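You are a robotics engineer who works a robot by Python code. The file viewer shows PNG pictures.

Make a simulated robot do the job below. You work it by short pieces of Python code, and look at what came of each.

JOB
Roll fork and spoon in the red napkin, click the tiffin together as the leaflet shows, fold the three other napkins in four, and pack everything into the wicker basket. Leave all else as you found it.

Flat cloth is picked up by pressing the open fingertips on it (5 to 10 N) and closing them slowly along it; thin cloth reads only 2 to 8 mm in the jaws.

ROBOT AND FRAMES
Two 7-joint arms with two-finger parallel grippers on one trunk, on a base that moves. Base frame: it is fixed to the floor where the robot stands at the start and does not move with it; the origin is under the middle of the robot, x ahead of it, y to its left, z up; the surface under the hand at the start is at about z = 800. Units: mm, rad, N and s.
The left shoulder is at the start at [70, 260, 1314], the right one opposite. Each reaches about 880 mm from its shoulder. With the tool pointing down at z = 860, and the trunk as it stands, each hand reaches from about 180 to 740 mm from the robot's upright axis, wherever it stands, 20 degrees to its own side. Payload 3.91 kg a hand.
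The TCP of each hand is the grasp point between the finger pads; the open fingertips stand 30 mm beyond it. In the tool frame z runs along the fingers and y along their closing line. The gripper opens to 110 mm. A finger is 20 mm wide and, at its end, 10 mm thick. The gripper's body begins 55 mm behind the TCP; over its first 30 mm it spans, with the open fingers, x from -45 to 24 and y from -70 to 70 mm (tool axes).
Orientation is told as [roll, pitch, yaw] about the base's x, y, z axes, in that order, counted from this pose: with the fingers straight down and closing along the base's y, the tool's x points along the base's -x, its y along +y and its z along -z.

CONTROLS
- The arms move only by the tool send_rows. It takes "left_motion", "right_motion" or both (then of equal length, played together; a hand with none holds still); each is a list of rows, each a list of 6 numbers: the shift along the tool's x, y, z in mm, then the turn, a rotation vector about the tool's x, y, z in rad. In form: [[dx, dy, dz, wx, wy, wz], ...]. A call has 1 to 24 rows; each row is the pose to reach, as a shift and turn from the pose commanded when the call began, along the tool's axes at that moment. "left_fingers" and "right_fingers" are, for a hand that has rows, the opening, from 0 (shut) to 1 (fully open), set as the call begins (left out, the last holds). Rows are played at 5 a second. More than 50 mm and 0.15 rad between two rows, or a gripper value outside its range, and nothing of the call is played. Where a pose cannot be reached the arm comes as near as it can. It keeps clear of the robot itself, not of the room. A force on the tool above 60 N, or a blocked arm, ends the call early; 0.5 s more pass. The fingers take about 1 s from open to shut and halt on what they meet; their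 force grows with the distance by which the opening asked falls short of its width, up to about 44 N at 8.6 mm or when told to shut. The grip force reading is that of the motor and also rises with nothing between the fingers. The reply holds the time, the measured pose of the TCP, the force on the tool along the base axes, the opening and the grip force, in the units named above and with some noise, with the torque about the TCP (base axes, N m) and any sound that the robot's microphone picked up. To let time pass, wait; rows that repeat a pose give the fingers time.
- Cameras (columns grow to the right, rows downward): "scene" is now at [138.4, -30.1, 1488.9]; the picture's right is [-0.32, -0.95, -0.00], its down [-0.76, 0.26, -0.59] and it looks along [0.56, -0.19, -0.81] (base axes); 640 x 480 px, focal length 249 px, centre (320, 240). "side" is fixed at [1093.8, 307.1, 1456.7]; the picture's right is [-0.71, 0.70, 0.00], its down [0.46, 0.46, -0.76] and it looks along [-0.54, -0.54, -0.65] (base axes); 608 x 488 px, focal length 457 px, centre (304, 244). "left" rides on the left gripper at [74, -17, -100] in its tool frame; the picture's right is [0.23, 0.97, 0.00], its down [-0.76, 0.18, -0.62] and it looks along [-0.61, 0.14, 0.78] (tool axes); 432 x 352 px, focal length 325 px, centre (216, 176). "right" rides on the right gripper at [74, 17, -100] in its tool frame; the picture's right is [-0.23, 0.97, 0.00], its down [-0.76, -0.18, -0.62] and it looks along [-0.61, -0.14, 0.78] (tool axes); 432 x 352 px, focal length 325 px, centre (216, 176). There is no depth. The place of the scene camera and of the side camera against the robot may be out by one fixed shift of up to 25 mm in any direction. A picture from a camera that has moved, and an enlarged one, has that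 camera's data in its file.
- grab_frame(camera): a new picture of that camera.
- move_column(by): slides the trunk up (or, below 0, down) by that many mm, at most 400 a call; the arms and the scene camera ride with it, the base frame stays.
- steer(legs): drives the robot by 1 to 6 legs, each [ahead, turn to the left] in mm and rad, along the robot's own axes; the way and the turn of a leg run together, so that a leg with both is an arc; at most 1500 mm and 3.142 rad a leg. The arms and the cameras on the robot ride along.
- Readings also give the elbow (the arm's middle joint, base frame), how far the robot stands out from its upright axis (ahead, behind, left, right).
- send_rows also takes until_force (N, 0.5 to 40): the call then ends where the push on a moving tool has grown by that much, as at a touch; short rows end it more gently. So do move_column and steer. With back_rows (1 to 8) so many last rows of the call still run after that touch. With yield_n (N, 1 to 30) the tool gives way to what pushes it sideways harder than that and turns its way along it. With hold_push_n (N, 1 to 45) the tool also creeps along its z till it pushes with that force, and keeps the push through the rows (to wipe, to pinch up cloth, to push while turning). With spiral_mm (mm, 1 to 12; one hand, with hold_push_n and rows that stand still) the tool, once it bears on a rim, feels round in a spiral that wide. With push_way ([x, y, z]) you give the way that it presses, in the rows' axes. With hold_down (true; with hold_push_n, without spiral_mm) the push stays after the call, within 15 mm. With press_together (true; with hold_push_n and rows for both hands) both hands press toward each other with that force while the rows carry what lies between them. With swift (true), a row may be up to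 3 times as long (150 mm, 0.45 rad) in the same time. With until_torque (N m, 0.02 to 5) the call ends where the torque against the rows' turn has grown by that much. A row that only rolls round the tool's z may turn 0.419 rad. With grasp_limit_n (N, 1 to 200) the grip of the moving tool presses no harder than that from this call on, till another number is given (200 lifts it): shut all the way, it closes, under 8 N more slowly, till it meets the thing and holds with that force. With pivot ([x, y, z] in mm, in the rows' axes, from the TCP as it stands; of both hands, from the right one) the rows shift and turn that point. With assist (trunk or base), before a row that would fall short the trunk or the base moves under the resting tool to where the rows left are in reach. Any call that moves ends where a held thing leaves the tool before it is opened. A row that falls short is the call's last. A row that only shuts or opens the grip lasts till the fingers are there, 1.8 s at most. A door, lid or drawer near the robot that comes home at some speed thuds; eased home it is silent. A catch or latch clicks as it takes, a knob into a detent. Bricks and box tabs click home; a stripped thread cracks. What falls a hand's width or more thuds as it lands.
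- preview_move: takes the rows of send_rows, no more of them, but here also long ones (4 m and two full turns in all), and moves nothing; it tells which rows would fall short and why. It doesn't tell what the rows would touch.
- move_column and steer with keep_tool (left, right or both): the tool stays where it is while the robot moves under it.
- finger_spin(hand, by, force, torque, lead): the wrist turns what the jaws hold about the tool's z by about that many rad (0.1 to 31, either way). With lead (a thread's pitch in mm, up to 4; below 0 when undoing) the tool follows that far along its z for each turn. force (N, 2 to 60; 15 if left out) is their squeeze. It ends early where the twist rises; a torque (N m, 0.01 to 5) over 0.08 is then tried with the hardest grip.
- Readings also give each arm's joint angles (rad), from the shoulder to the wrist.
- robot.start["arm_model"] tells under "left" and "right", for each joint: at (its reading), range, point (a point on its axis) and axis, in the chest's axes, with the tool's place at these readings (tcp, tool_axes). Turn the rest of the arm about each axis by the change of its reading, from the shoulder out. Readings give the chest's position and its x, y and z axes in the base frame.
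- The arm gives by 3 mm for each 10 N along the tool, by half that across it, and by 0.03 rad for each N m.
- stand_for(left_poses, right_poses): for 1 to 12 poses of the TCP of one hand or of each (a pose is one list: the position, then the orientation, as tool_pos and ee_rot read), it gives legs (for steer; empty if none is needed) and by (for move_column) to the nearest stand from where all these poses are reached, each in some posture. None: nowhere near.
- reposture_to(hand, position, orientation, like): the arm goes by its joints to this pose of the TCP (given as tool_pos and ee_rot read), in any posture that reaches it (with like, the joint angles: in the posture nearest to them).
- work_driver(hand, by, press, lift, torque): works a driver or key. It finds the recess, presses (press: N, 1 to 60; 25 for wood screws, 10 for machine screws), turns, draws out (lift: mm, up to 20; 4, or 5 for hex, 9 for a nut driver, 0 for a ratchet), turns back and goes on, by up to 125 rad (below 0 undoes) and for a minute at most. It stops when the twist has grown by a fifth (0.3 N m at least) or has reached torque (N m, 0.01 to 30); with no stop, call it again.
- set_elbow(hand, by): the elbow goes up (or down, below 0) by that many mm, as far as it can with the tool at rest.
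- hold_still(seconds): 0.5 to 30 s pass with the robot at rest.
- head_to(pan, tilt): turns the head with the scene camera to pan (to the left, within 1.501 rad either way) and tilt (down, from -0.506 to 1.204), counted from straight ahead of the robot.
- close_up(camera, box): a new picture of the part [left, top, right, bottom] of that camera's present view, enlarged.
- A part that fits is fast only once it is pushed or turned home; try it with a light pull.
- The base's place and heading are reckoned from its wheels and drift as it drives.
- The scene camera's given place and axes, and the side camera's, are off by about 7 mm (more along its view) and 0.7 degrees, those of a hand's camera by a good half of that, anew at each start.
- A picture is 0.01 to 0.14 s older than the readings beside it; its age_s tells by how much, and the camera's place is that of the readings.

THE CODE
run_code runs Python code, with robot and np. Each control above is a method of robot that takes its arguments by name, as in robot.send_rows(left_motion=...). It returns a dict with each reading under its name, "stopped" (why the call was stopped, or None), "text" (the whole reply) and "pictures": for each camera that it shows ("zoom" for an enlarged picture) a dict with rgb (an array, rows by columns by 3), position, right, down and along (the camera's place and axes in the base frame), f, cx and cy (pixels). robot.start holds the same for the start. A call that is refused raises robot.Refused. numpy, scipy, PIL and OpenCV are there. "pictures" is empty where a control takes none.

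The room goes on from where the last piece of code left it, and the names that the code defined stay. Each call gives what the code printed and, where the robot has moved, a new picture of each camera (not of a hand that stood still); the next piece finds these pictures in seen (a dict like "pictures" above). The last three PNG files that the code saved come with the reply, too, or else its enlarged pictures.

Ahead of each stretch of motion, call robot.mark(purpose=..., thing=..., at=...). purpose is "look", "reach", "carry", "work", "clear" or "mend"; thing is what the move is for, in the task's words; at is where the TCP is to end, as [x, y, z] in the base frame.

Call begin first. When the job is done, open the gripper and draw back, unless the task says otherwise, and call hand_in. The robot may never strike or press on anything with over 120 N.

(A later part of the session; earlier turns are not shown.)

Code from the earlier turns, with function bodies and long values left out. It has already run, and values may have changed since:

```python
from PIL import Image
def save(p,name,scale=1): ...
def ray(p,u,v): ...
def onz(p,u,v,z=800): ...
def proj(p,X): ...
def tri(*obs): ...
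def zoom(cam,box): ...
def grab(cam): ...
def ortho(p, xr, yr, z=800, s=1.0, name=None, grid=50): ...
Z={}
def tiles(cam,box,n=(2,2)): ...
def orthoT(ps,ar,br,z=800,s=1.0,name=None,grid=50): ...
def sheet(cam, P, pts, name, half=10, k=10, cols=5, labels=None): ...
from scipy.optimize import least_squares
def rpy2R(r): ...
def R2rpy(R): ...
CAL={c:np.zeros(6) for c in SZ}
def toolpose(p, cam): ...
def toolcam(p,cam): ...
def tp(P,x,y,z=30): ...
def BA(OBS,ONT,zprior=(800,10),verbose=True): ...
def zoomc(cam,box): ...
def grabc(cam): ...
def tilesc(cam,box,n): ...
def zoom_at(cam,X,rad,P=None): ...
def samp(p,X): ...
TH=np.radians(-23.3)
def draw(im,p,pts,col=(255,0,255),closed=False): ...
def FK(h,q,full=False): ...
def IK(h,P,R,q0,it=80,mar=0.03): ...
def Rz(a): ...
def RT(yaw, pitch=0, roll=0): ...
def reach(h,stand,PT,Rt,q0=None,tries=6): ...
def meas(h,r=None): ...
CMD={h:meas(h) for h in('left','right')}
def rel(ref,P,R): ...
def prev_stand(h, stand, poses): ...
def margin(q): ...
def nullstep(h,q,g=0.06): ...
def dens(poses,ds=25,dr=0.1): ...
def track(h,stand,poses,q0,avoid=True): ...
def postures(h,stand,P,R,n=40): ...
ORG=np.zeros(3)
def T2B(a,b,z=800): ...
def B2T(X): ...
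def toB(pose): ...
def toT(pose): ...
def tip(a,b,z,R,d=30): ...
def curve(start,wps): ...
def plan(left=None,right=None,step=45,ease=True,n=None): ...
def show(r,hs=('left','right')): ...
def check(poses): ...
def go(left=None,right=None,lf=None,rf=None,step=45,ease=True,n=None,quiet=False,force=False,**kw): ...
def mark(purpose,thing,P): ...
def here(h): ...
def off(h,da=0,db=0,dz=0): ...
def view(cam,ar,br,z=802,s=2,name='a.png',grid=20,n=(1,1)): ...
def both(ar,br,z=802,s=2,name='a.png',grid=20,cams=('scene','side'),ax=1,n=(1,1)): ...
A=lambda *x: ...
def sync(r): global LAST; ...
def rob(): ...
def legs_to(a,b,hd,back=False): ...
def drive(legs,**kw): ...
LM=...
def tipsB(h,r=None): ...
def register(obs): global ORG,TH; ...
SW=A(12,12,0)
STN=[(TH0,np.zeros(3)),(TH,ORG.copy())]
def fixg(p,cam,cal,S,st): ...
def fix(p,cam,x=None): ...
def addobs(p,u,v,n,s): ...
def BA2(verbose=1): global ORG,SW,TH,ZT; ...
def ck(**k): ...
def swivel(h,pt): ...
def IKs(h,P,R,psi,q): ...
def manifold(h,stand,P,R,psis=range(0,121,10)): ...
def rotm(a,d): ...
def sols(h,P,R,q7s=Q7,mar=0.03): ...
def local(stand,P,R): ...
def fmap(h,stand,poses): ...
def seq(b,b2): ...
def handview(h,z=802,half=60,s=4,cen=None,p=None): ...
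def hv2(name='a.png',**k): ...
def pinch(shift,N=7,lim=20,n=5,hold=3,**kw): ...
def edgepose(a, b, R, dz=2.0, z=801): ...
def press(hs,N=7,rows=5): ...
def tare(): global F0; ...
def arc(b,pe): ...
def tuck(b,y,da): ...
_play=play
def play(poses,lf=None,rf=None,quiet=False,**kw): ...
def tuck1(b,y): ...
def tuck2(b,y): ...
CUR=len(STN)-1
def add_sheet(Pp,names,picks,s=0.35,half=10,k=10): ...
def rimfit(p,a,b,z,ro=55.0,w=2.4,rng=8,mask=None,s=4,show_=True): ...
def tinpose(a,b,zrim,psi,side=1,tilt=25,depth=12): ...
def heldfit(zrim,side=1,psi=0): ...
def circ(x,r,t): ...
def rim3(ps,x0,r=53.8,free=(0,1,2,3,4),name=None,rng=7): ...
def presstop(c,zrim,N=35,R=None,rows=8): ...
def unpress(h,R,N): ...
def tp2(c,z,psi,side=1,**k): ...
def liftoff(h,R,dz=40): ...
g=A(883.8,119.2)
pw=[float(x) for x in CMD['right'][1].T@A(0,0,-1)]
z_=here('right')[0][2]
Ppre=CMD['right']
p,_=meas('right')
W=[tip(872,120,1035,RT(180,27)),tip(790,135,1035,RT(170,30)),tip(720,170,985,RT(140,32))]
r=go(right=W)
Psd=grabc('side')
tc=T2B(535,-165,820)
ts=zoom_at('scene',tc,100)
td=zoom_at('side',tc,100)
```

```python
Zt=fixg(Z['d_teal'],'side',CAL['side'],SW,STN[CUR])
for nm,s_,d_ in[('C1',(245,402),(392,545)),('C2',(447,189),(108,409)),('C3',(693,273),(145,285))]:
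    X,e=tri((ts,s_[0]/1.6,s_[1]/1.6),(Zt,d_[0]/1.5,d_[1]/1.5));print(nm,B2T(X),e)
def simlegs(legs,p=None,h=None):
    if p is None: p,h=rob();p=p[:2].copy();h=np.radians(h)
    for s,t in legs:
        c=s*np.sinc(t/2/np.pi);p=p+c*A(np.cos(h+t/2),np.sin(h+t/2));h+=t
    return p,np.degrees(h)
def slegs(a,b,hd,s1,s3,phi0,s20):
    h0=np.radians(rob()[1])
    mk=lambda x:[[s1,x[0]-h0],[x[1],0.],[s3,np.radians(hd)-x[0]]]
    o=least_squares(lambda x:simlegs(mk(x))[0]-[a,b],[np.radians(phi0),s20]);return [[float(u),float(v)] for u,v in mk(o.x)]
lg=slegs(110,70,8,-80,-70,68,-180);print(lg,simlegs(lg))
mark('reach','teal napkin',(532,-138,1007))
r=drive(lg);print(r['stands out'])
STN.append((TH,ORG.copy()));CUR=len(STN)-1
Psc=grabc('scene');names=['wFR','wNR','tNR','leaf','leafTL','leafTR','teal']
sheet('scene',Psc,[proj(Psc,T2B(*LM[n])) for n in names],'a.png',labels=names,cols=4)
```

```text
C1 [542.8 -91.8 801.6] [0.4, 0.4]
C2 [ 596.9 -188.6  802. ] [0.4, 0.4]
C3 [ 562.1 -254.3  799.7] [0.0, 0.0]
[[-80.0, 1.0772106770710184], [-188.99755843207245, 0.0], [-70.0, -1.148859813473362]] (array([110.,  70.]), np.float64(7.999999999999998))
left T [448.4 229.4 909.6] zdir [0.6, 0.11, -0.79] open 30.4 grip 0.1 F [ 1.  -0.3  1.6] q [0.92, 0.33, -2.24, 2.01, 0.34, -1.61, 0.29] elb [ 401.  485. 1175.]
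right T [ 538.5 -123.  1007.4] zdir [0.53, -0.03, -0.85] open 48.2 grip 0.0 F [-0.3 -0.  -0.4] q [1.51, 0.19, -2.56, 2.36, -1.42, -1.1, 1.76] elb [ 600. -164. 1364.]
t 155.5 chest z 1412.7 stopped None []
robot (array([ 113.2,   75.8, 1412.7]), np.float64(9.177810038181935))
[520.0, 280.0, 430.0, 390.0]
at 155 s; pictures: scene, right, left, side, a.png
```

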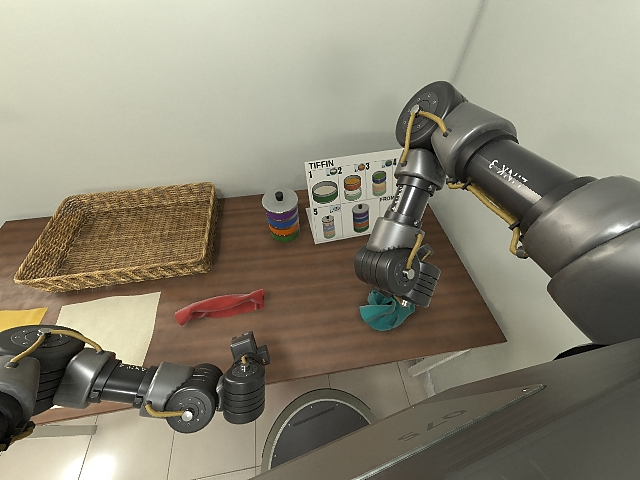

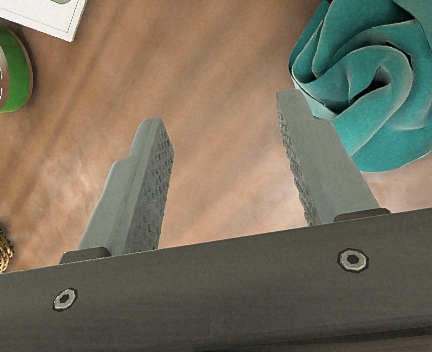

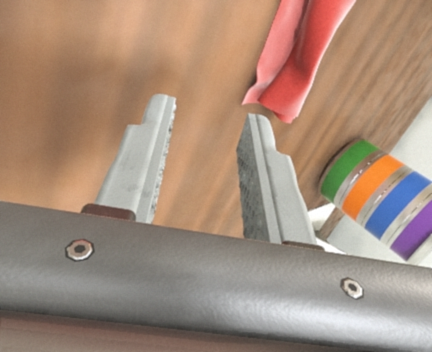

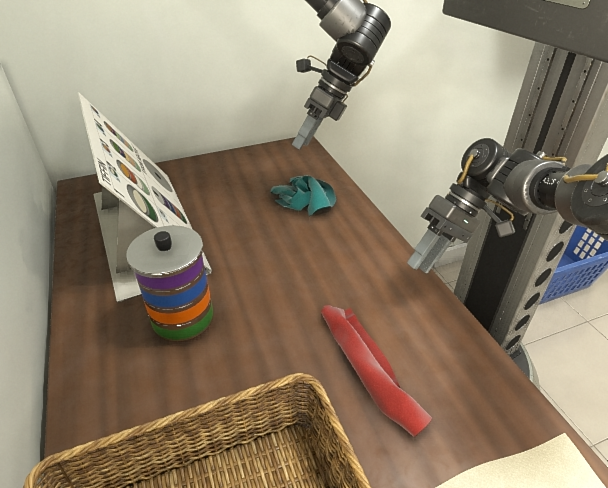

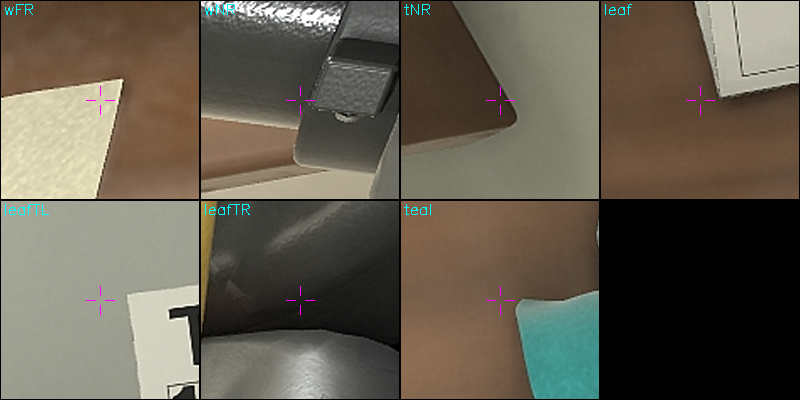

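```python
add_sheet(Psc,names,{'wFR':(123,78),'tNR':(519,121),'leaf':(720,95),'leafTL':(127,295),'teal':(519,299)})
Pr=grabc('right');addobs(Pr,73,42,'leaf',2.0)
BA2()
tc=T2B(555,-150,815)
tr=zoomc('right',[250,0,432,180]);td=zoom_at('side',T2B(560,-150,815),60);ts=zoom_at('scene',tc,70)
save(tr,'a.png',2.2);save(td,'b.png',1.6);save(ts,'c.png',1.4);print(rob())
```

```text
scene [-0.1 -0.3 16.4] [0.1, 0.32, 0.34]
side [ 1.5 -5.2 -1.8] [0.46, 0.06, 0.38]
left [4.9 1.8 3.1] [0.36, -0.11, 0.11]
right [-2.8  0.6  6.9] [-0.07, -0.27, -0.09]
S [ 8.8 15.1 -2.3] z 799.9 TH -24.22 [-4.8  3.5  0. ]
[('scene', 0, 'teal', [0.6, -0.3]), ('right', 0, 'fix', [-0.6, -3.1]), ('right', 0, 'fix', [-0.9, 4.6]), ('left', 2, 'wFR', [-2.8, -0.6])]
(array([ 112.4,   74.9, 1412.7]), np.float64(9.890486836539218))
at 155 s; pictures: a.png, b.png, c.png
```

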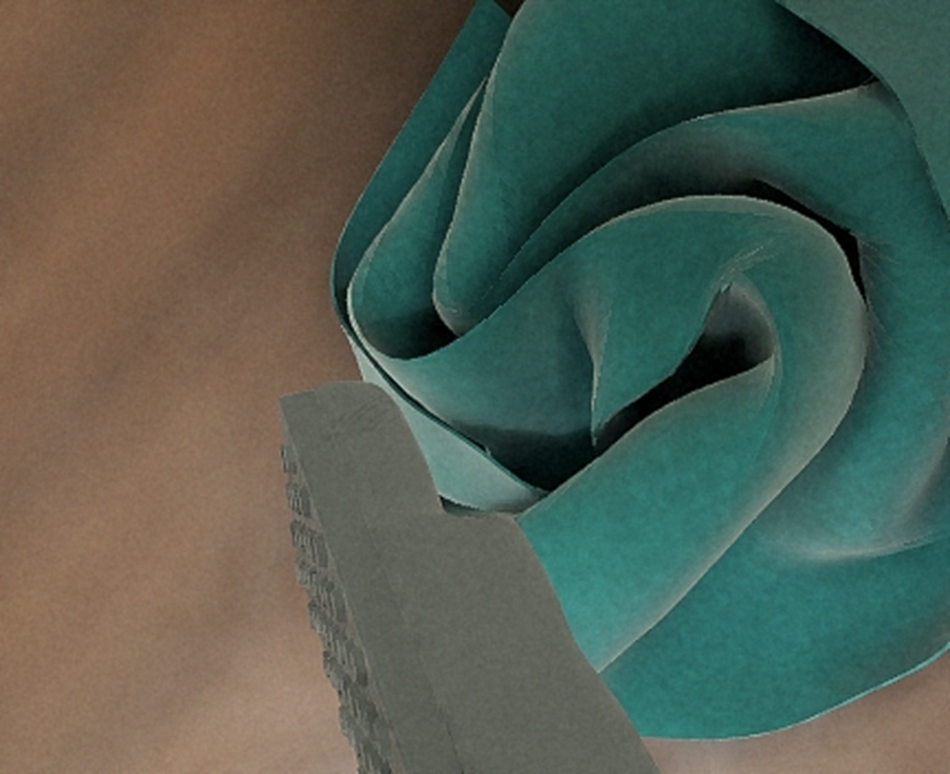

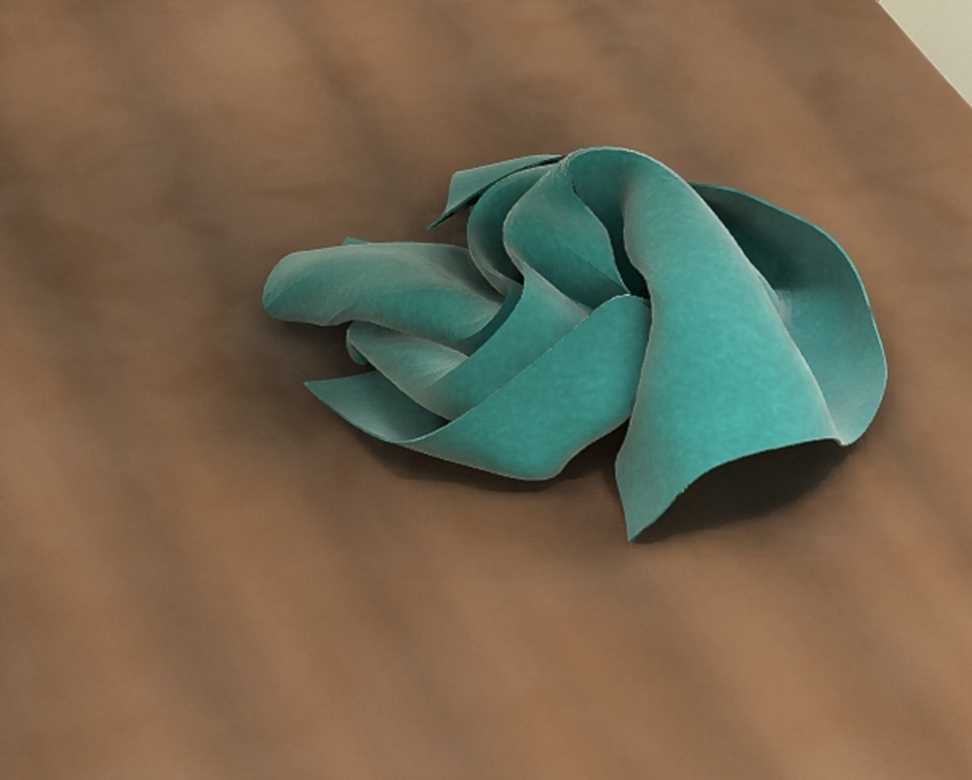

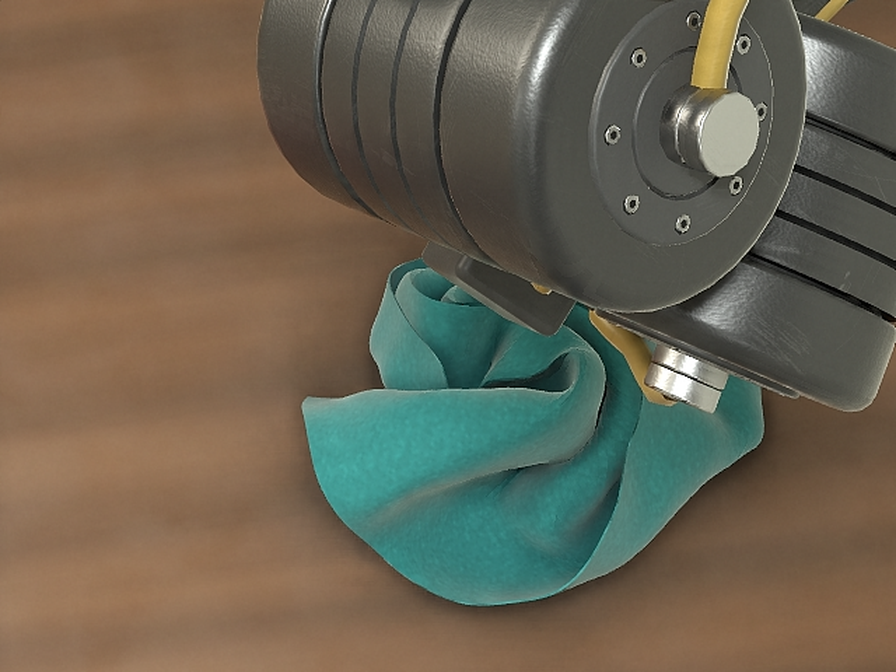

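```python
def match(p1,pts1,s1,p2,poly2,s2):
    poly=np.array(poly2,float);q=np.vstack([np.linspace(poly[i],poly[i+1],25) for i in range(len(poly)-1)]);out=[]
    for u,v in pts1:
        c=[tri((p1,u/s1,v/s1),(p2,x/s2,y/s2)) for x,y in q];e=[np.linalg.norm(np.cross(X-ray(p1,u/s1,v/s1)[0],ray(p1,u/s1,v/s1)[1])) for X,_ in c];k=int(np.argmin(e))
        out.append(np.r_[B2T(c[k][0]),e[k]])
    return np.array(out)
print(match(td,[(632,541),(622,505),(616,470),(625,432),(637,400),(648,340)],1.6,ts,[(303,399),(340,398),(385,390),(470,389),(560,393)],1.4))
print(match(td,[(660,515),(690,485),(740,455),(790,443),(838,438)],1.6,ts,[(303,399),(304,420),(310,452),(322,484),(338,510),(365,535)],1.4))
print(match(td,[(305,383),(345,418),(395,442),(440,428),(520,372)],1.6,tr,[(485,0),(420,100),(345,215),(331,270),(340,320),(385,385),(480,445)],2.2))
```

```text
[[ 542.9  -91.4  801.6    0. ]
 [ 540.5 -104.   803.7    0. ]
 [ 538.8 -112.4  808.6    0.1]
 [ 535.4 -114.4  818.3    0. ]
 [ 532.2 -114.2  827.5    0. ]
 [ 526.4 -121.3  839.9    0. ]]
[[536.8 -87.5 810.6   0.1]
 [530.  -84.6 820.1   0. ]
 [517.6 -82.  827.6   0. ]
 [503.5 -82.9 827.    0. ]
 [484.1 -96.2 814.9   0.3]]
[[ 597.6 -184.1  805.     0.9]
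 [ 594.2 -164.1  806.     0.1]
 [ 589.1 -139.6  813.     0.1]
 [ 580.  -130.1  821.2    0. ]
 [ 559.4 -126.   835.6    0.1]]
at 155 s; pictures: none, as the robot has not moved
```

```python
st=(112.4,74.9,9.9,1413)
fmap('left',st,[tip(540,-97,803,RT(-90,0,-r_)) for r_ in(15,25,35,45)])
for rl in(25,35,45): print(rl,ck(left=[tip(520,40,880,RT(-90,15,-rl/2)),tip(540,-90,850,RT(-90,0,-rl)),tip(540,-97,806,RT(-90,0,-rl))]))
for pitch in(30,50,70):
    print('hang',pitch);fmap('left',st,[tip(a_,165,1125,RT(-90,pitch,-15)) for a_ in(560,620,680,740)]);fmap('right',st,[tip(a_,-115,1125,RT(90,pitch,15)) for a_ in(560,620,680,740)])
```

```text
-3        -2        -1        0         1         2         3
 540  -89  832 p   0 |                                                             |
 540  -84  830 p   0 |                                                             |
 540  -80  828 p   0 |                                                             |
 540  -76  824 p   0 |                                OOOOOOOOOOO                  |
25 left hand would fall short: row 8, 9, 10 (row 8: the arm would meet the robot's body; short by 31.0 mm and 0.087 rad; the last pose is in reach with t
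35 left hand would fall short: row 9, 10 (row 9: the arm would meet the robot's body; short by 11.0 mm and 0.017 rad; the last pose is in reach with the 
45 left hand would fall short: row 10 (row 10: the arm would meet the robot's body; short by 11.0 mm and 0.0 rad; another posture of the arm reaches the 
hang 30
                      -3        -2        -1        0         1         2         3
 545  172 1150 p  30 |                                                             |
 605  172 1150 p  30 |                ddd                           OOO            |
 665  172 1150 p  30 |            ddddddd                        OOOOO             |
 725  172 1150 p  30 |        dddddddddddd                   dOOOOOOO              |
                      -3        -2        -1        0         1         2         3
 545 -122 1150 p  30 |                                                             |
 605 -122 1150 p  30 |                                              O              |
 665 -122 1150 p  30 |                                            O                |
 725 -122 1150 p  30 |             ddd                          OO    i            |
hang 50
                      -3        -2        -1        0         1         2         3
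 537  170 1144 p  50 |                           dO                                |
 597  170 1144 p  50 |                    OOOdddddd                       OO       |
 657  170 1144 p  50 |           ddddddddddddddddddddddd        dOOOOOOO           |
 717  170 1144 p  50 |          dddddddddddddddddddddddddddddOOOOOOOOO             |
                      -3        -2        -1        0         1         2         3
 537 -120 1144 p  50 |                                                             |
 597 -120 1144 p  50 |                                                             |
 657 -120 1144 p  50 |            ddd                             OO               |
 717 -120 1144 p  50 |        ddddd                          ddOO    i             |
hang 70
                      -3        -2        -1        0         1         2         3
 532  168 1135 p  70 |         d                                                   |
 592  168 1135 p  70 |          dd                           OOOOO                 |
 652  168 1135 p  70 |            ddddOO              OOOOOOOOOOOOOOOOOO           |
 712  168 1135 p  70 |             ddddddddOOOOOOOOOOOOOOOOOOOOOOOOOOOOOOO         |
                      -3        -2        -1        0         1         2         3
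 532 -118 1135 p  70 |                                                             |
 592 -118 1135 p  70 |                                                             |
 652 -118 1135 p  70 |                d                              O             |
 712 -118 1135 p  70 |                dddddO                     i        OO       |
at 155 s; pictures: scene, side
```

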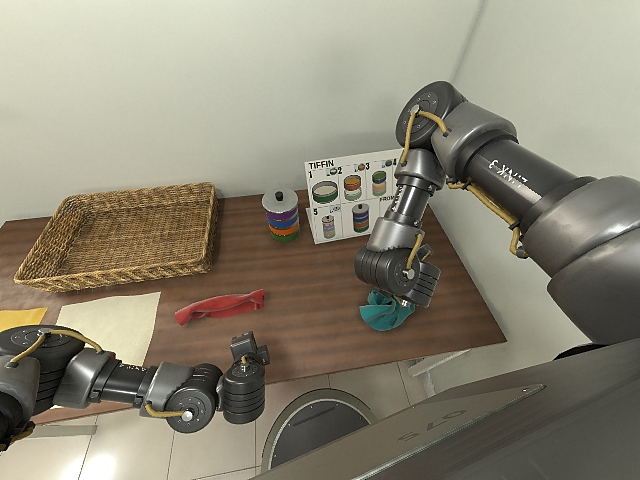

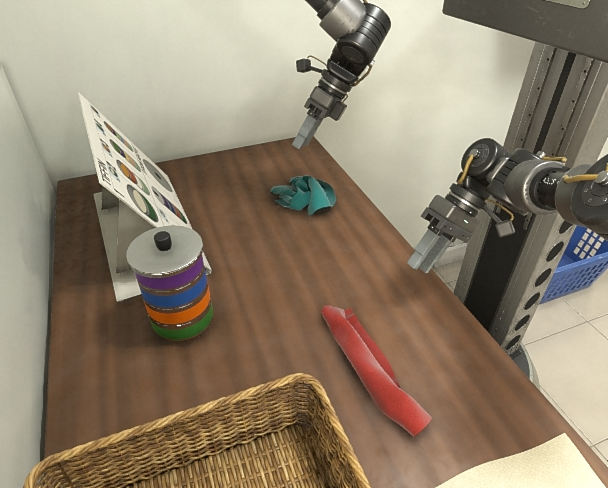

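```python
st=(112.4,74.9,-8,1413)
fmap('left',st,[tip(540,-97,803,RT(-90,0,-r_)) for r_ in(10,20,30)]+[tip(560,20,880,RT(-90,10,-20)),tip(640,150,1000,RT(-90,25,-20)),tip(690,165,1125,RT(-90,40,-20)),tip(620,165,1030,RT(-90,38,-20)),tip(545,165,955,RT(-90,35,-20)),tip(620,165,900,RT(-90,15,-20)),tip(690,165,812,RT(-90,0,-20))])
fmap('right',st,[tip(590,-170,803,RT(90,0,10)),tip(640,-125,1000,RT(90,25,20)),tip(690,-115,1125,RT(90,40,20)),tip(620,-115,1030,RT(90,38,20)),tip(545,-115,955,RT(90,35,20)),tip(620,-115,900,RT(90,15,20)),tip(690,-115,812,RT(90,0,20))])
```

```text
-3        -2        -1        0         1         2         3
 540  -92  833 p   0 |                      ddddddddddddddddOOOOOOOOO              |
 540  -87  831 p   0 |                     ddddddddddddddddOOOOOOOOOOO             |
 540  -82  829 p   0 |                      ddddddddddddddOOOOOOOOOOO              |
 555   30  908 p  10 |          dddddddddddddddddddddddddddddddOOOOOOO             |
 627  159 1026 p  25 |          ddddddd                         dOOO               |
 671  173 1147 p  40 |                ddd                            O             |
 602  173 1052 p  38 |             dddddd                          OOO             |
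 528  173  978 p  35 |                 ddddddddddddOOOOOOOO                        |
 612  175  927 p  15 |    dddddddddd                     ddddOOOOO                 |
 690  175  840 p   0 | idddddddddddddddddddddddddddddddddOOOOOOOO          iiiiiii |
                      -3        -2        -1        0         1         2         3
 590 -175  833 p   0 | dddddddddddddddddddddddddddddddddOOOOOOO         i          |
 627 -134 1026 p  25 |     dddddd                         ddOOOOO                  |
 671 -123 1147 p  40 |        ddddd                          ddOOO                 |
 602 -123 1052 p  38 |    ddd                             ddOOOO                   |
 528 -123  978 p  35 |                            ddddddOOOO                       |
 612 -125  927 p  15 | ddddddddddd        ddd         ddddOOOOOO                   |
 690 -125  840 p   0 |    ddddddddddddddddd               OOOOO                    |
at 155 s; pictures: none, as the robot has not moved
```

```python
mark('reach','teal napkin',(542,-85,830))
r=drive([[0,float(np.radians(-18))]]);print(r['stands out'])
STN.append((TH,ORG.copy()));CUR=len(STN)-1
Psc=grabc('scene');names=['wFR','wNR','tNR','leaf','leafTL','leafTR','teal']
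sheet('scene',Psc,[proj(Psc,T2B(*LM[n])) for n in names],'a.png',labels=names,cols=4)
```

```text
left T [479.1 116.  910. ] zdir [0.61, -0.08, -0.79] open 30.4 grip 0.0 F [ 0.9 -0.9  1.6] q [0.92, 0.33, -2.24, 2.01, 0.34, -1.61, 0.29] elb [ 513.  375. 1175.]
right T [ 455.6 -247.  1007.3] zdir [0.49, -0.19, -0.85] open 48.2 grip 0.1 F [-0.2 -0.2 -0.4] q [1.51, 0.19, -2.56, 2.36, -1.42, -1.1, 1.76] elb [ 502. -304. 1364.]
t 157.4 chest z 1412.7 stopped None []
robot (array([ 112.7,   73.6, 1412.7]), np.float64(-8.91393761492852))
[520.0, 280.0, 430.0, 390.0]
at 157 s; pictures: scene, right, left, side, a.png
```

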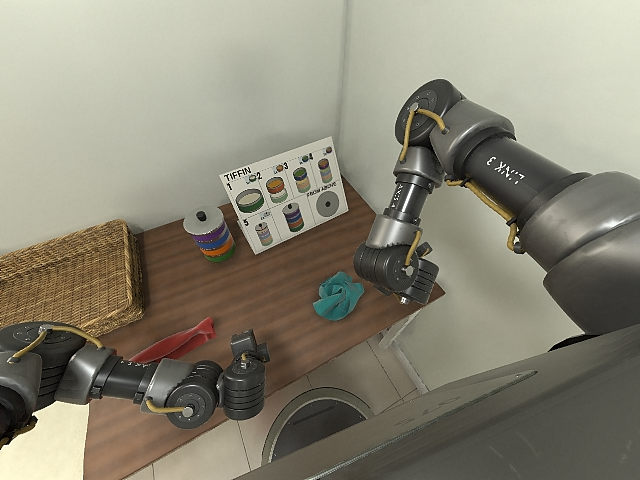

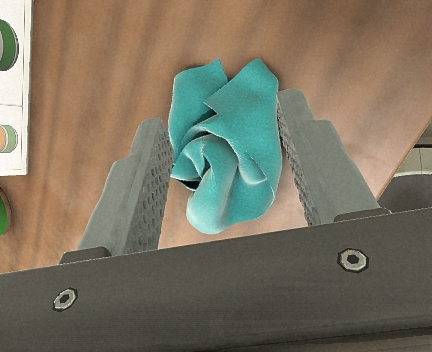

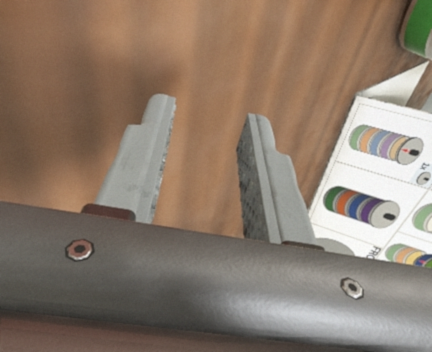

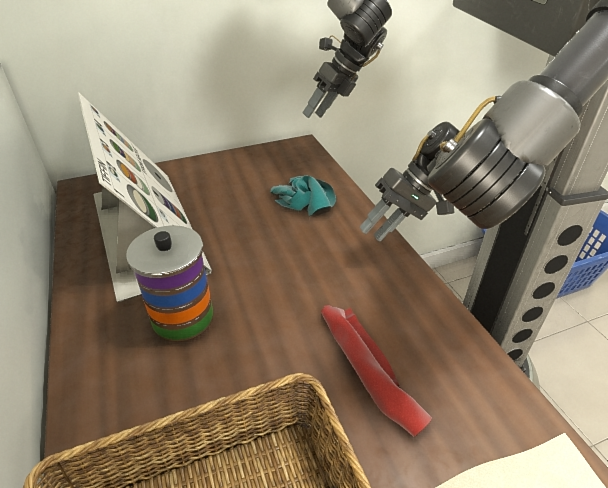

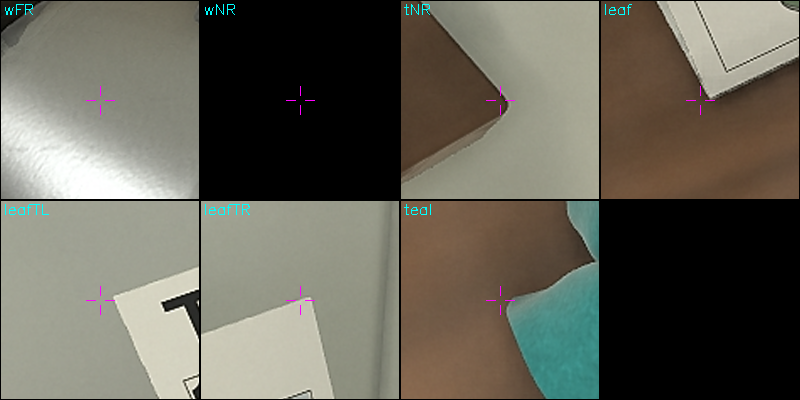

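```python
add_sheet(Psc,names,{'tNR':(510,106),'leaf':(710,97),'leafTL':(113,296),'leafTR':(311,297)})
BA2(0);print(np.degrees(TH),rob())
Rl=RT(-90,0,-18)
W=[tip(525,10,885,RT(-90,15,-10)),tip(541,-98,858,Rl)]
print(check(plan(left=W+[tip(541,-101,805,Rl),tip(560,0,860,RT(-90,5,-20))])))
r=go(left=W,lf=44)
Image.fromarray(np.hstack([handview('left',z=824,half=70,s=4),handview('left',z=802,half=70,s=4)])).save('a.png')
```

```text
-24.505275096319252 (array([ 112.9,   73.7, 1412.7]), np.float64(-8.628601911935942))
every row is in reach
left T [541.  -88.1 886.6] zdir [0.0, -0.31, -0.95] open 44.4 grip 0.0 F [-0.3 -0.5  0.7] q [0.48, -0.18, -0.62, 1.12, -1.09, -1.17, 0.32] elb [ 397.  207. 1096.]
t 160.9 chest z 1412.6 stopped None ["left joints allow a turn about the tool's z of: [4.887, 0.0]"]
at 161 s; pictures: scene, left, side, a.png
```

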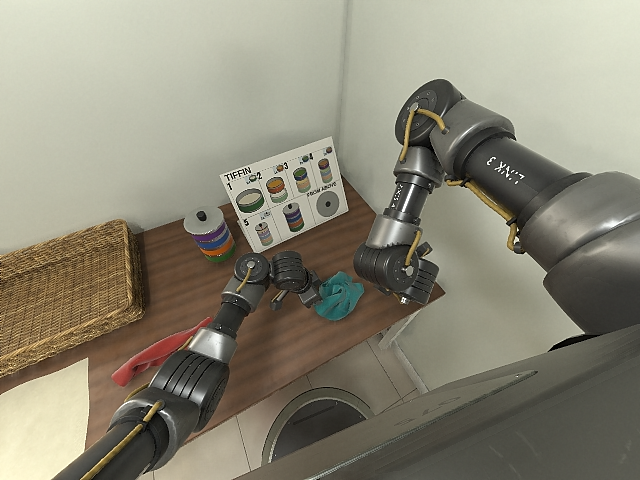

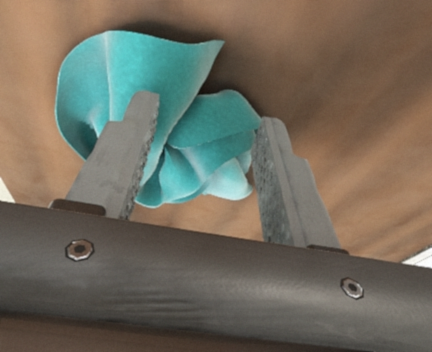

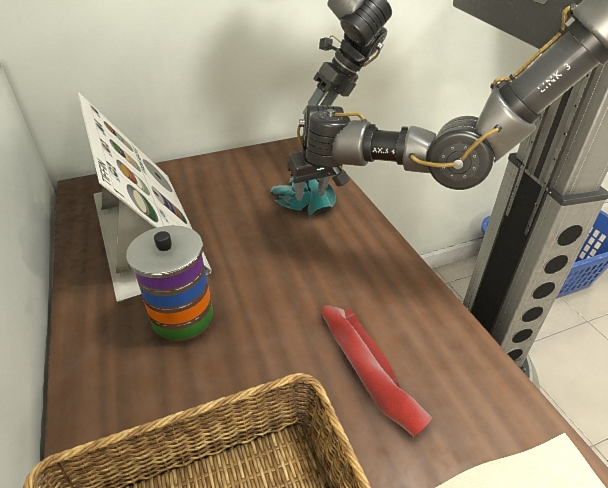

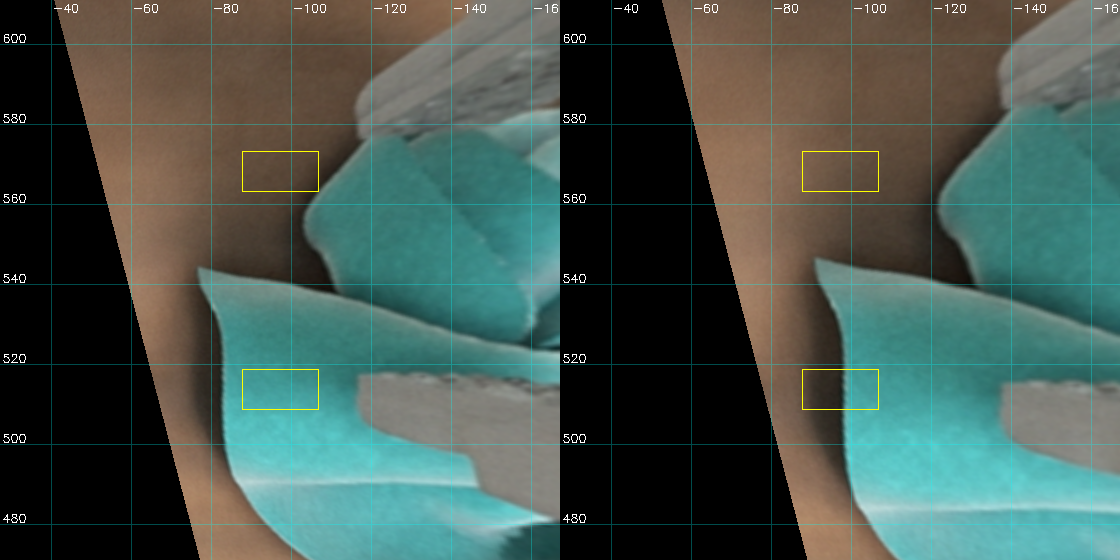

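```python
Rl=RT(-90,-1,-18);tare()
mark('reach','teal napkin',(541,-90,832))
r=go(left=[edgepose(541,-90,Rl,25),edgepose(541,-91,Rl,2.5)],step=22)
Image.fromarray(np.hstack([handview('left',z=803,half=70,s=4)])).save('a.png')
```

```text
left T [542.2 -91.2 834.9] zdir [-0.02, -0.31, -0.95] open 44.4 grip 0.1 F [-0.1 -0.2  0.3] q [0.5, -0.17, -0.75, 0.93, -0.85, -0.99, 0.17] elb [ 405.  207. 1100.]
t 162.2 chest z 1412.6 stopped None ["left joints allow a turn about the tool's z of: [4.712, 0.0]"]
at 162 s; pictures: scene, left, side, a.png
```

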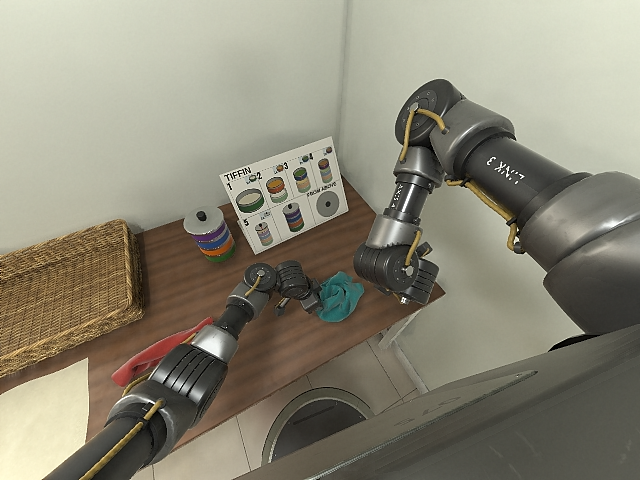

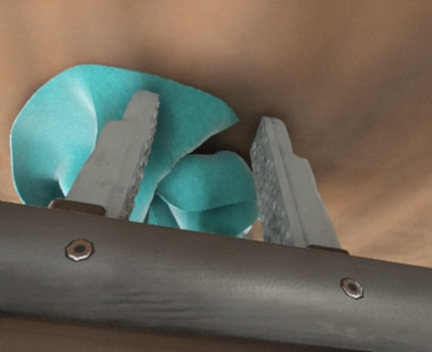

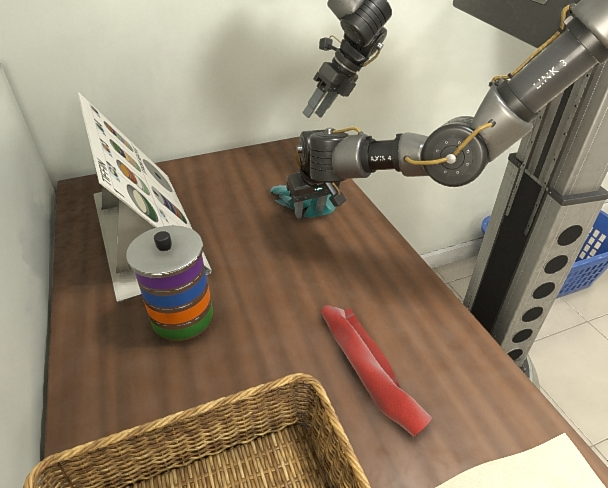

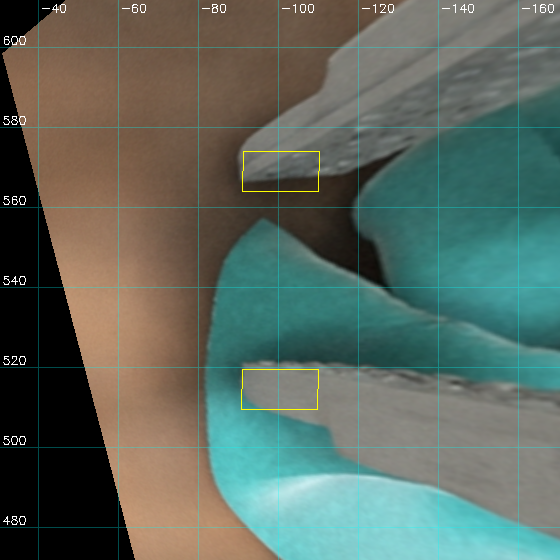

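```python
mark('work','teal napkin',(541,-91,832))
r,pw=press(['left'],N=6,rows=4)
r=pinch({'left':(-1,0)},N=6,n=2,hold=15,push_way=pw)
save(zoomc('left',[110,20,330,200]),'a.png',1.5)
```

```text
left T [542.3 -91.6 832.5] zdir [-0.02, -0.31, -0.95] open 44.4 grip 0.1 F [0.3 0.9 5.9] q [0.51, -0.17, -0.76, 0.92, -0.84, -0.98, 0.16] elb [ 405.  206. 1101.]
t 163.3 chest z 1412.6 stopped None ["left joints allow a turn about the tool's z of: [4.712, -0.175]"]
{'left': [0.03, 0.08, 0.01]}
left T [541.5 -91.6 833. ] zdir [-0.02, -0.31, -0.95] open 7.2 grip 19.1 F [-0.8  0.7  5.6] q [0.51, -0.17, -0.76, 0.92, -0.85, -0.98, 0.16] elb [ 405.  206. 1101.]
t 168.8 chest z 1412.6 stopped None ["left joints allow a turn about the tool's z of: [4.712, 0.0]"]
at 169 s; pictures: scene, left, side, a.png
```

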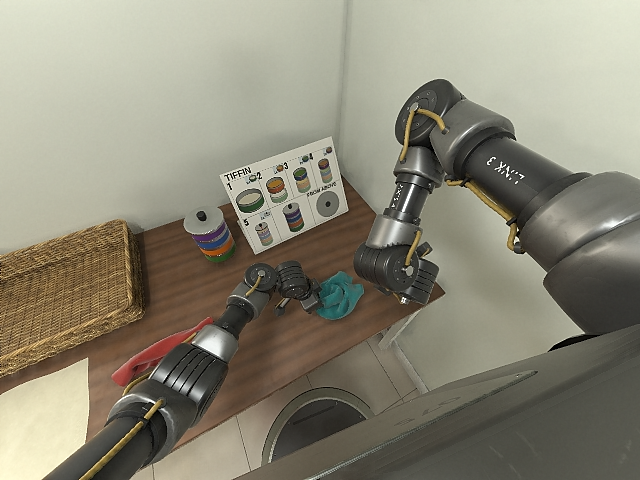

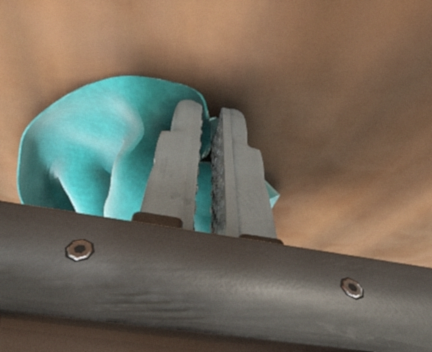

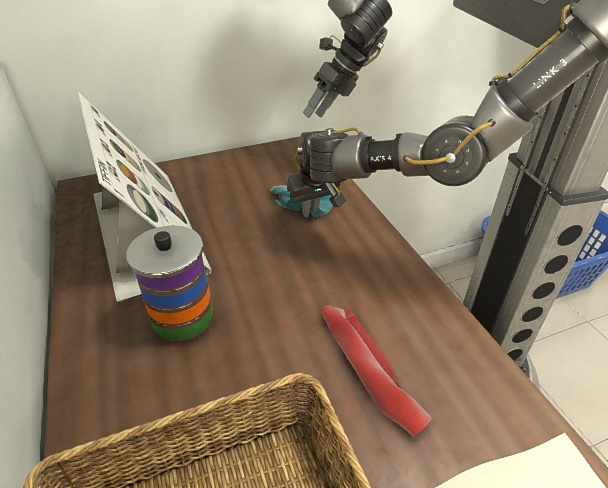

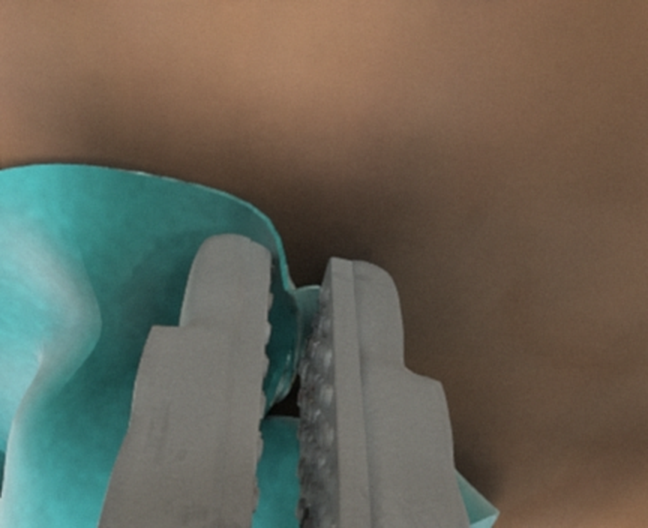

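```python
mark('work','teal napkin',(565,45,925))
r=go(left=[tip(543,-92,845,Rl),tip(552,-35,885,RT(-90,5,-22)),tip(568,35,898,RT(-90,10,-25))],step=28)
tc=T2B(550,-90,830);ts=zoom_at('scene',tc,150);td=zoom_at('side',tc,130);save(ts,'a.png',1.6);save(td,'b.png',1.6)
```

```text
left T [561.8  48.5 922.9] zdir [0.18, -0.42, -0.89] open 2.4 grip 21.8 F [-0.2 -0.4  0.5] q [0.34, 0.16, -0.54, 1.67, -1.33, -1.03, 0.58] elb [ 378.  342. 1068.]
t 170.9 chest z 1412.4 stopped None ["left joints allow a turn about the tool's z of: [4.538, -2.793]"]
at 171 s; pictures: scene, left, side, a.png, b.png
```

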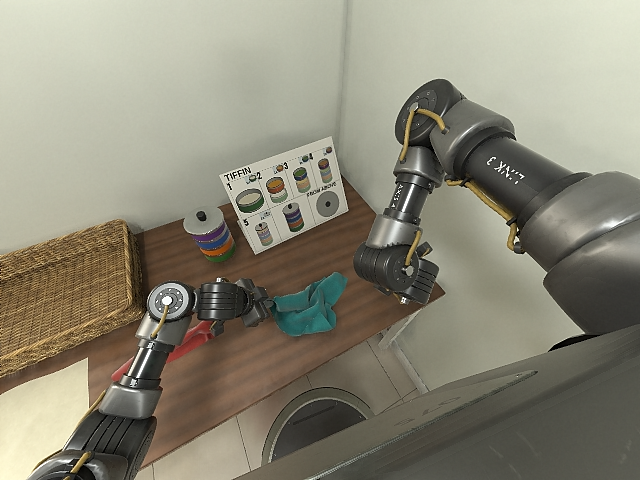

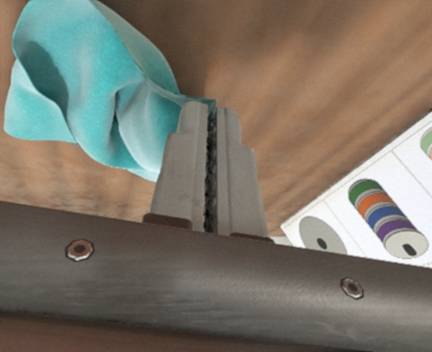

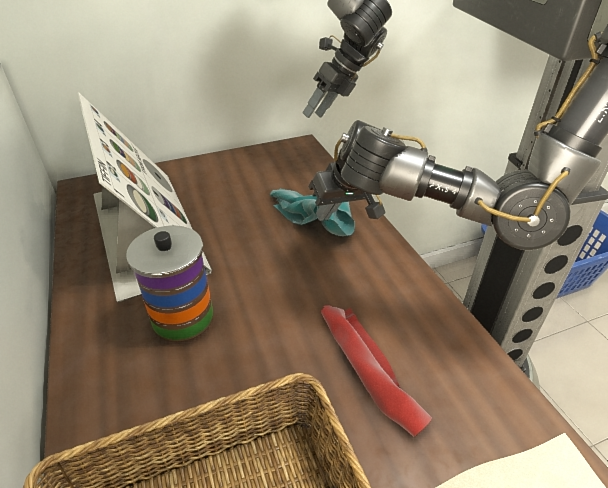

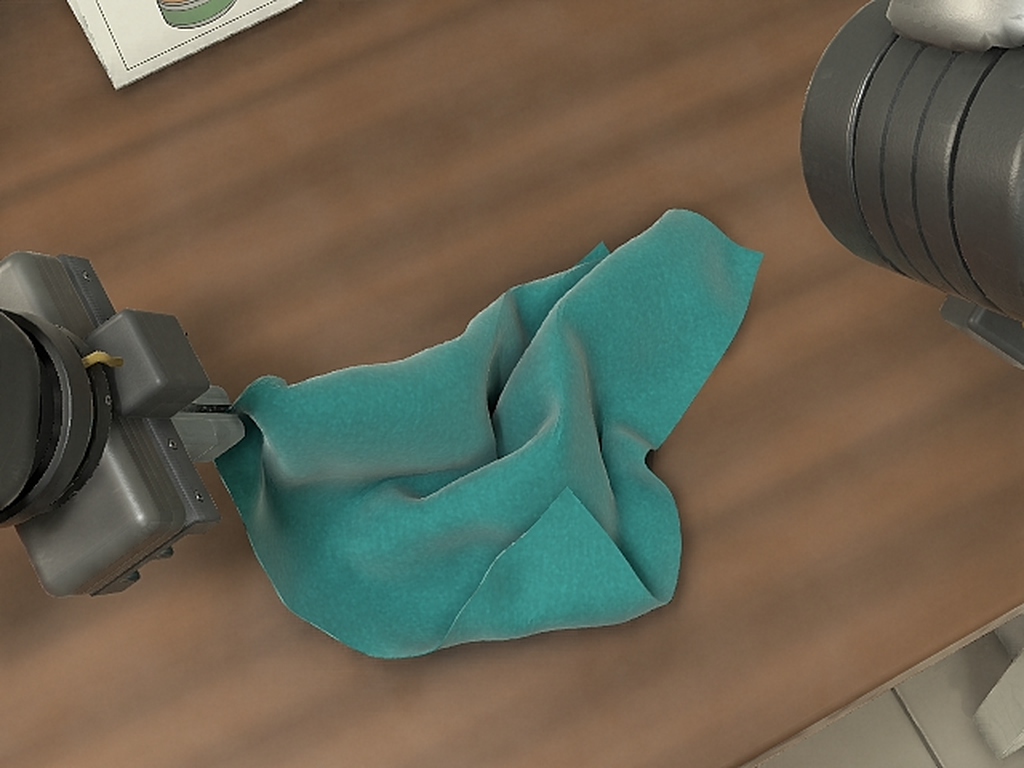

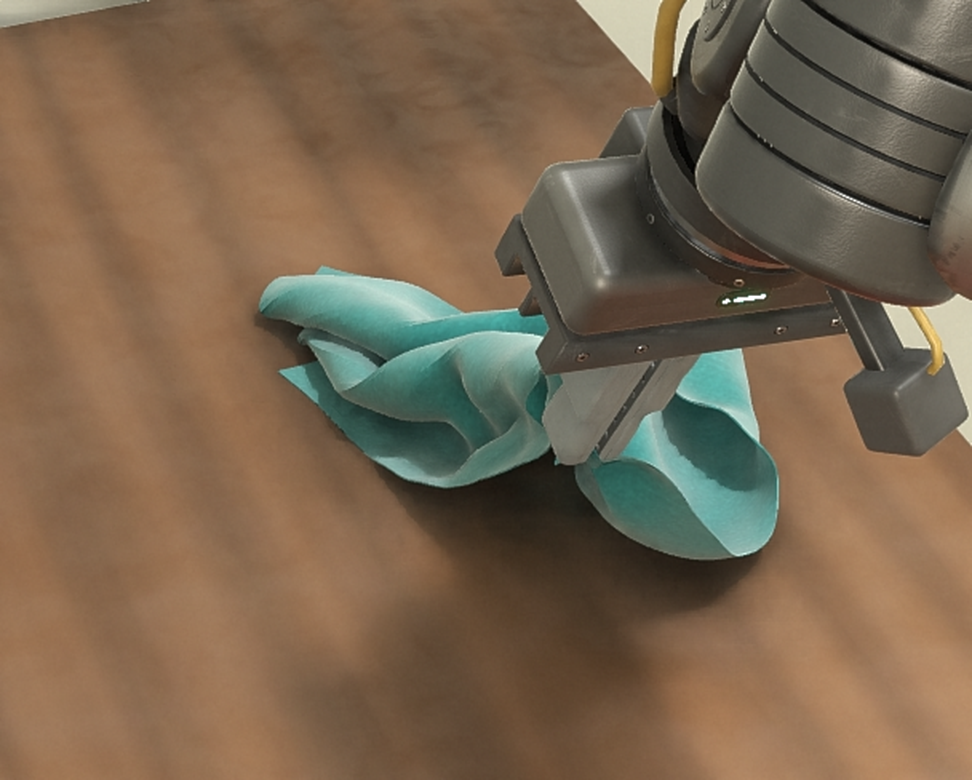

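```python
tr=zoom_at('right',T2B(560,-130,815),110);save(tr,'a.png',2.2)
X,e=tri((ts,603/1.6,242/1.6),(td,279/1.6,371/1.6));print('C2',B2T(X),e)
X,e=tri((ts,762/1.6,255/1.6),(td,322/1.6,267/1.6));print('C3',B2T(X),e)
print('C4',[B2T(onz(ts,570/1.6,488/1.6,z)) for z in(810,830,850)],[proj(tr,onz(ts,570/1.6,488/1.6,z))*2.2 for z in(810,830,850)])
view('scene',(420,680),(-280,60),z=815,s=3,name='b.png');
```

```text
C2 [ 608.1 -170.   801.6] [0.0, 0.0]
C3 [ 565.7 -236.5  801.1] [0.3, 0.3]
C4 [array([502.5, -95.6, 810. ]), array([496. , -92.1, 830. ]), array([489.6, -88.6, 850. ])] [array([595.5, 549.6]), array([582.3, 592.9]), array([567.7, 640.7])]
at 171 s; pictures: a.png, b.png
```

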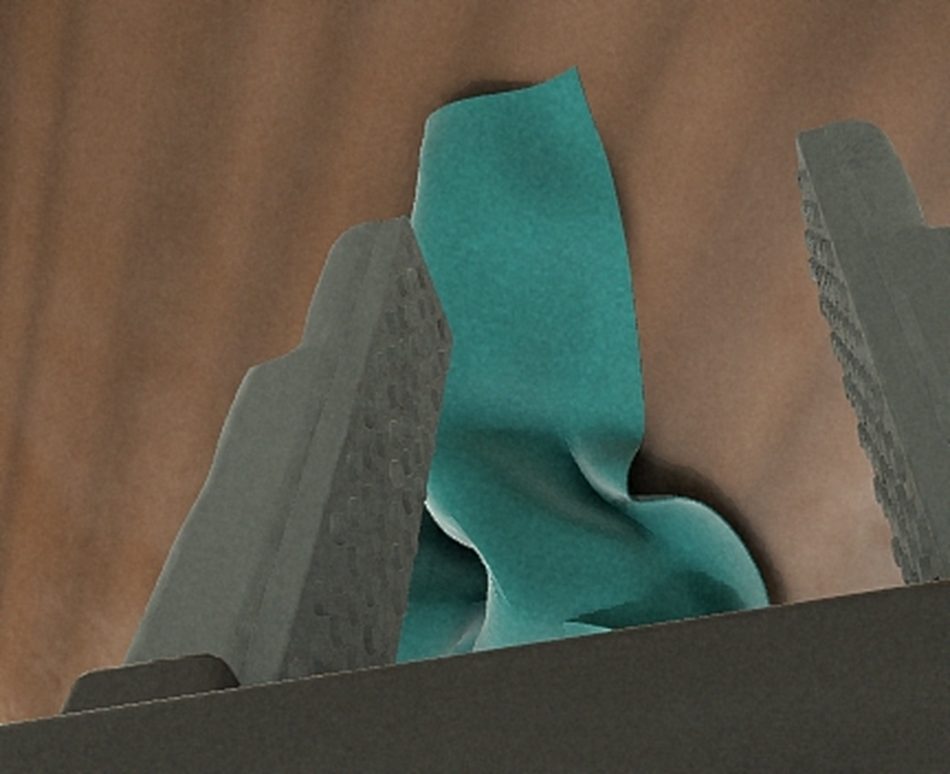

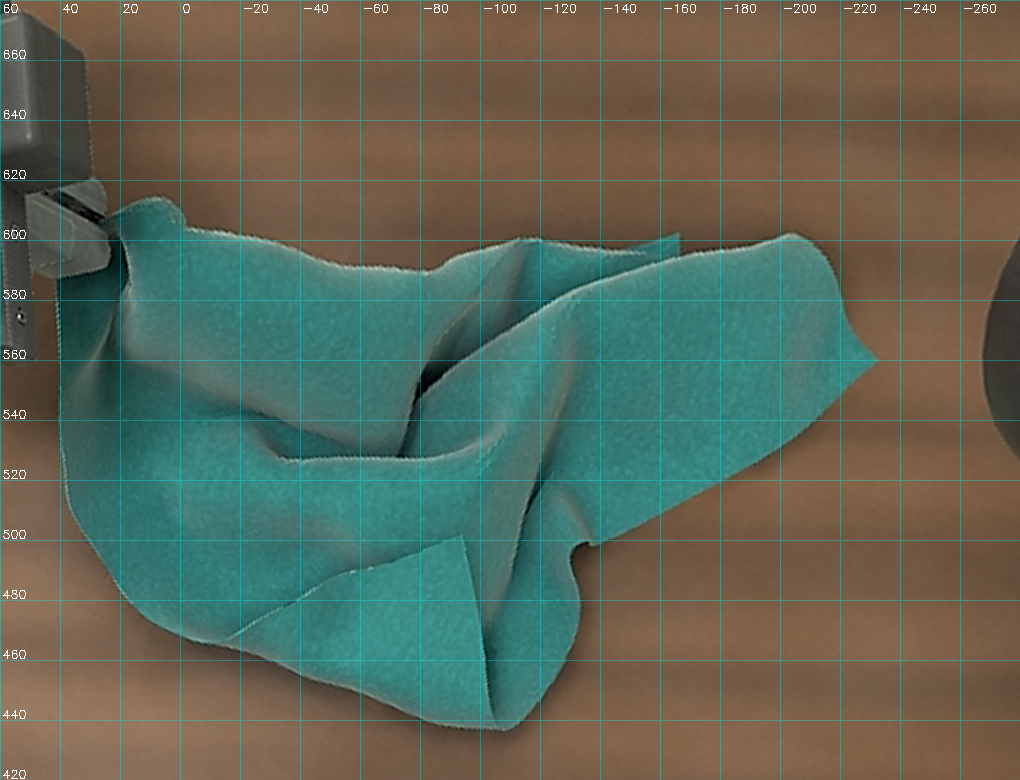

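```python
mark('work','teal napkin',(690,170,900))
r=go(left=[tip(640,95,885,RT(-90,10,-25)),tip(700,155,875,RT(-90,12,-25))],step=28)
tc=T2B(600,-20,830);ts=zoom_at('scene',tc,170);td=zoom_at('side',tc,150);save(ts,'a.png',1.6);save(td,'b.png',1.6)
```

```text
left T [693.4 168.1 901.6] zdir [0.22, -0.41, -0.88] open 2.4 grip 22.4 F [-0.2 -0.4  0.5] q [0.52, 0.38, -0.5, 1.32, -1.13, -0.7, 0.22] elb [ 437.  415. 1115.]
t 173.0 chest z 1412.5 stopped None ["left joints allow a turn about the tool's z of: [4.189, -3.316]"]
at 173 s; pictures: scene, left, side, a.png, b.png
```

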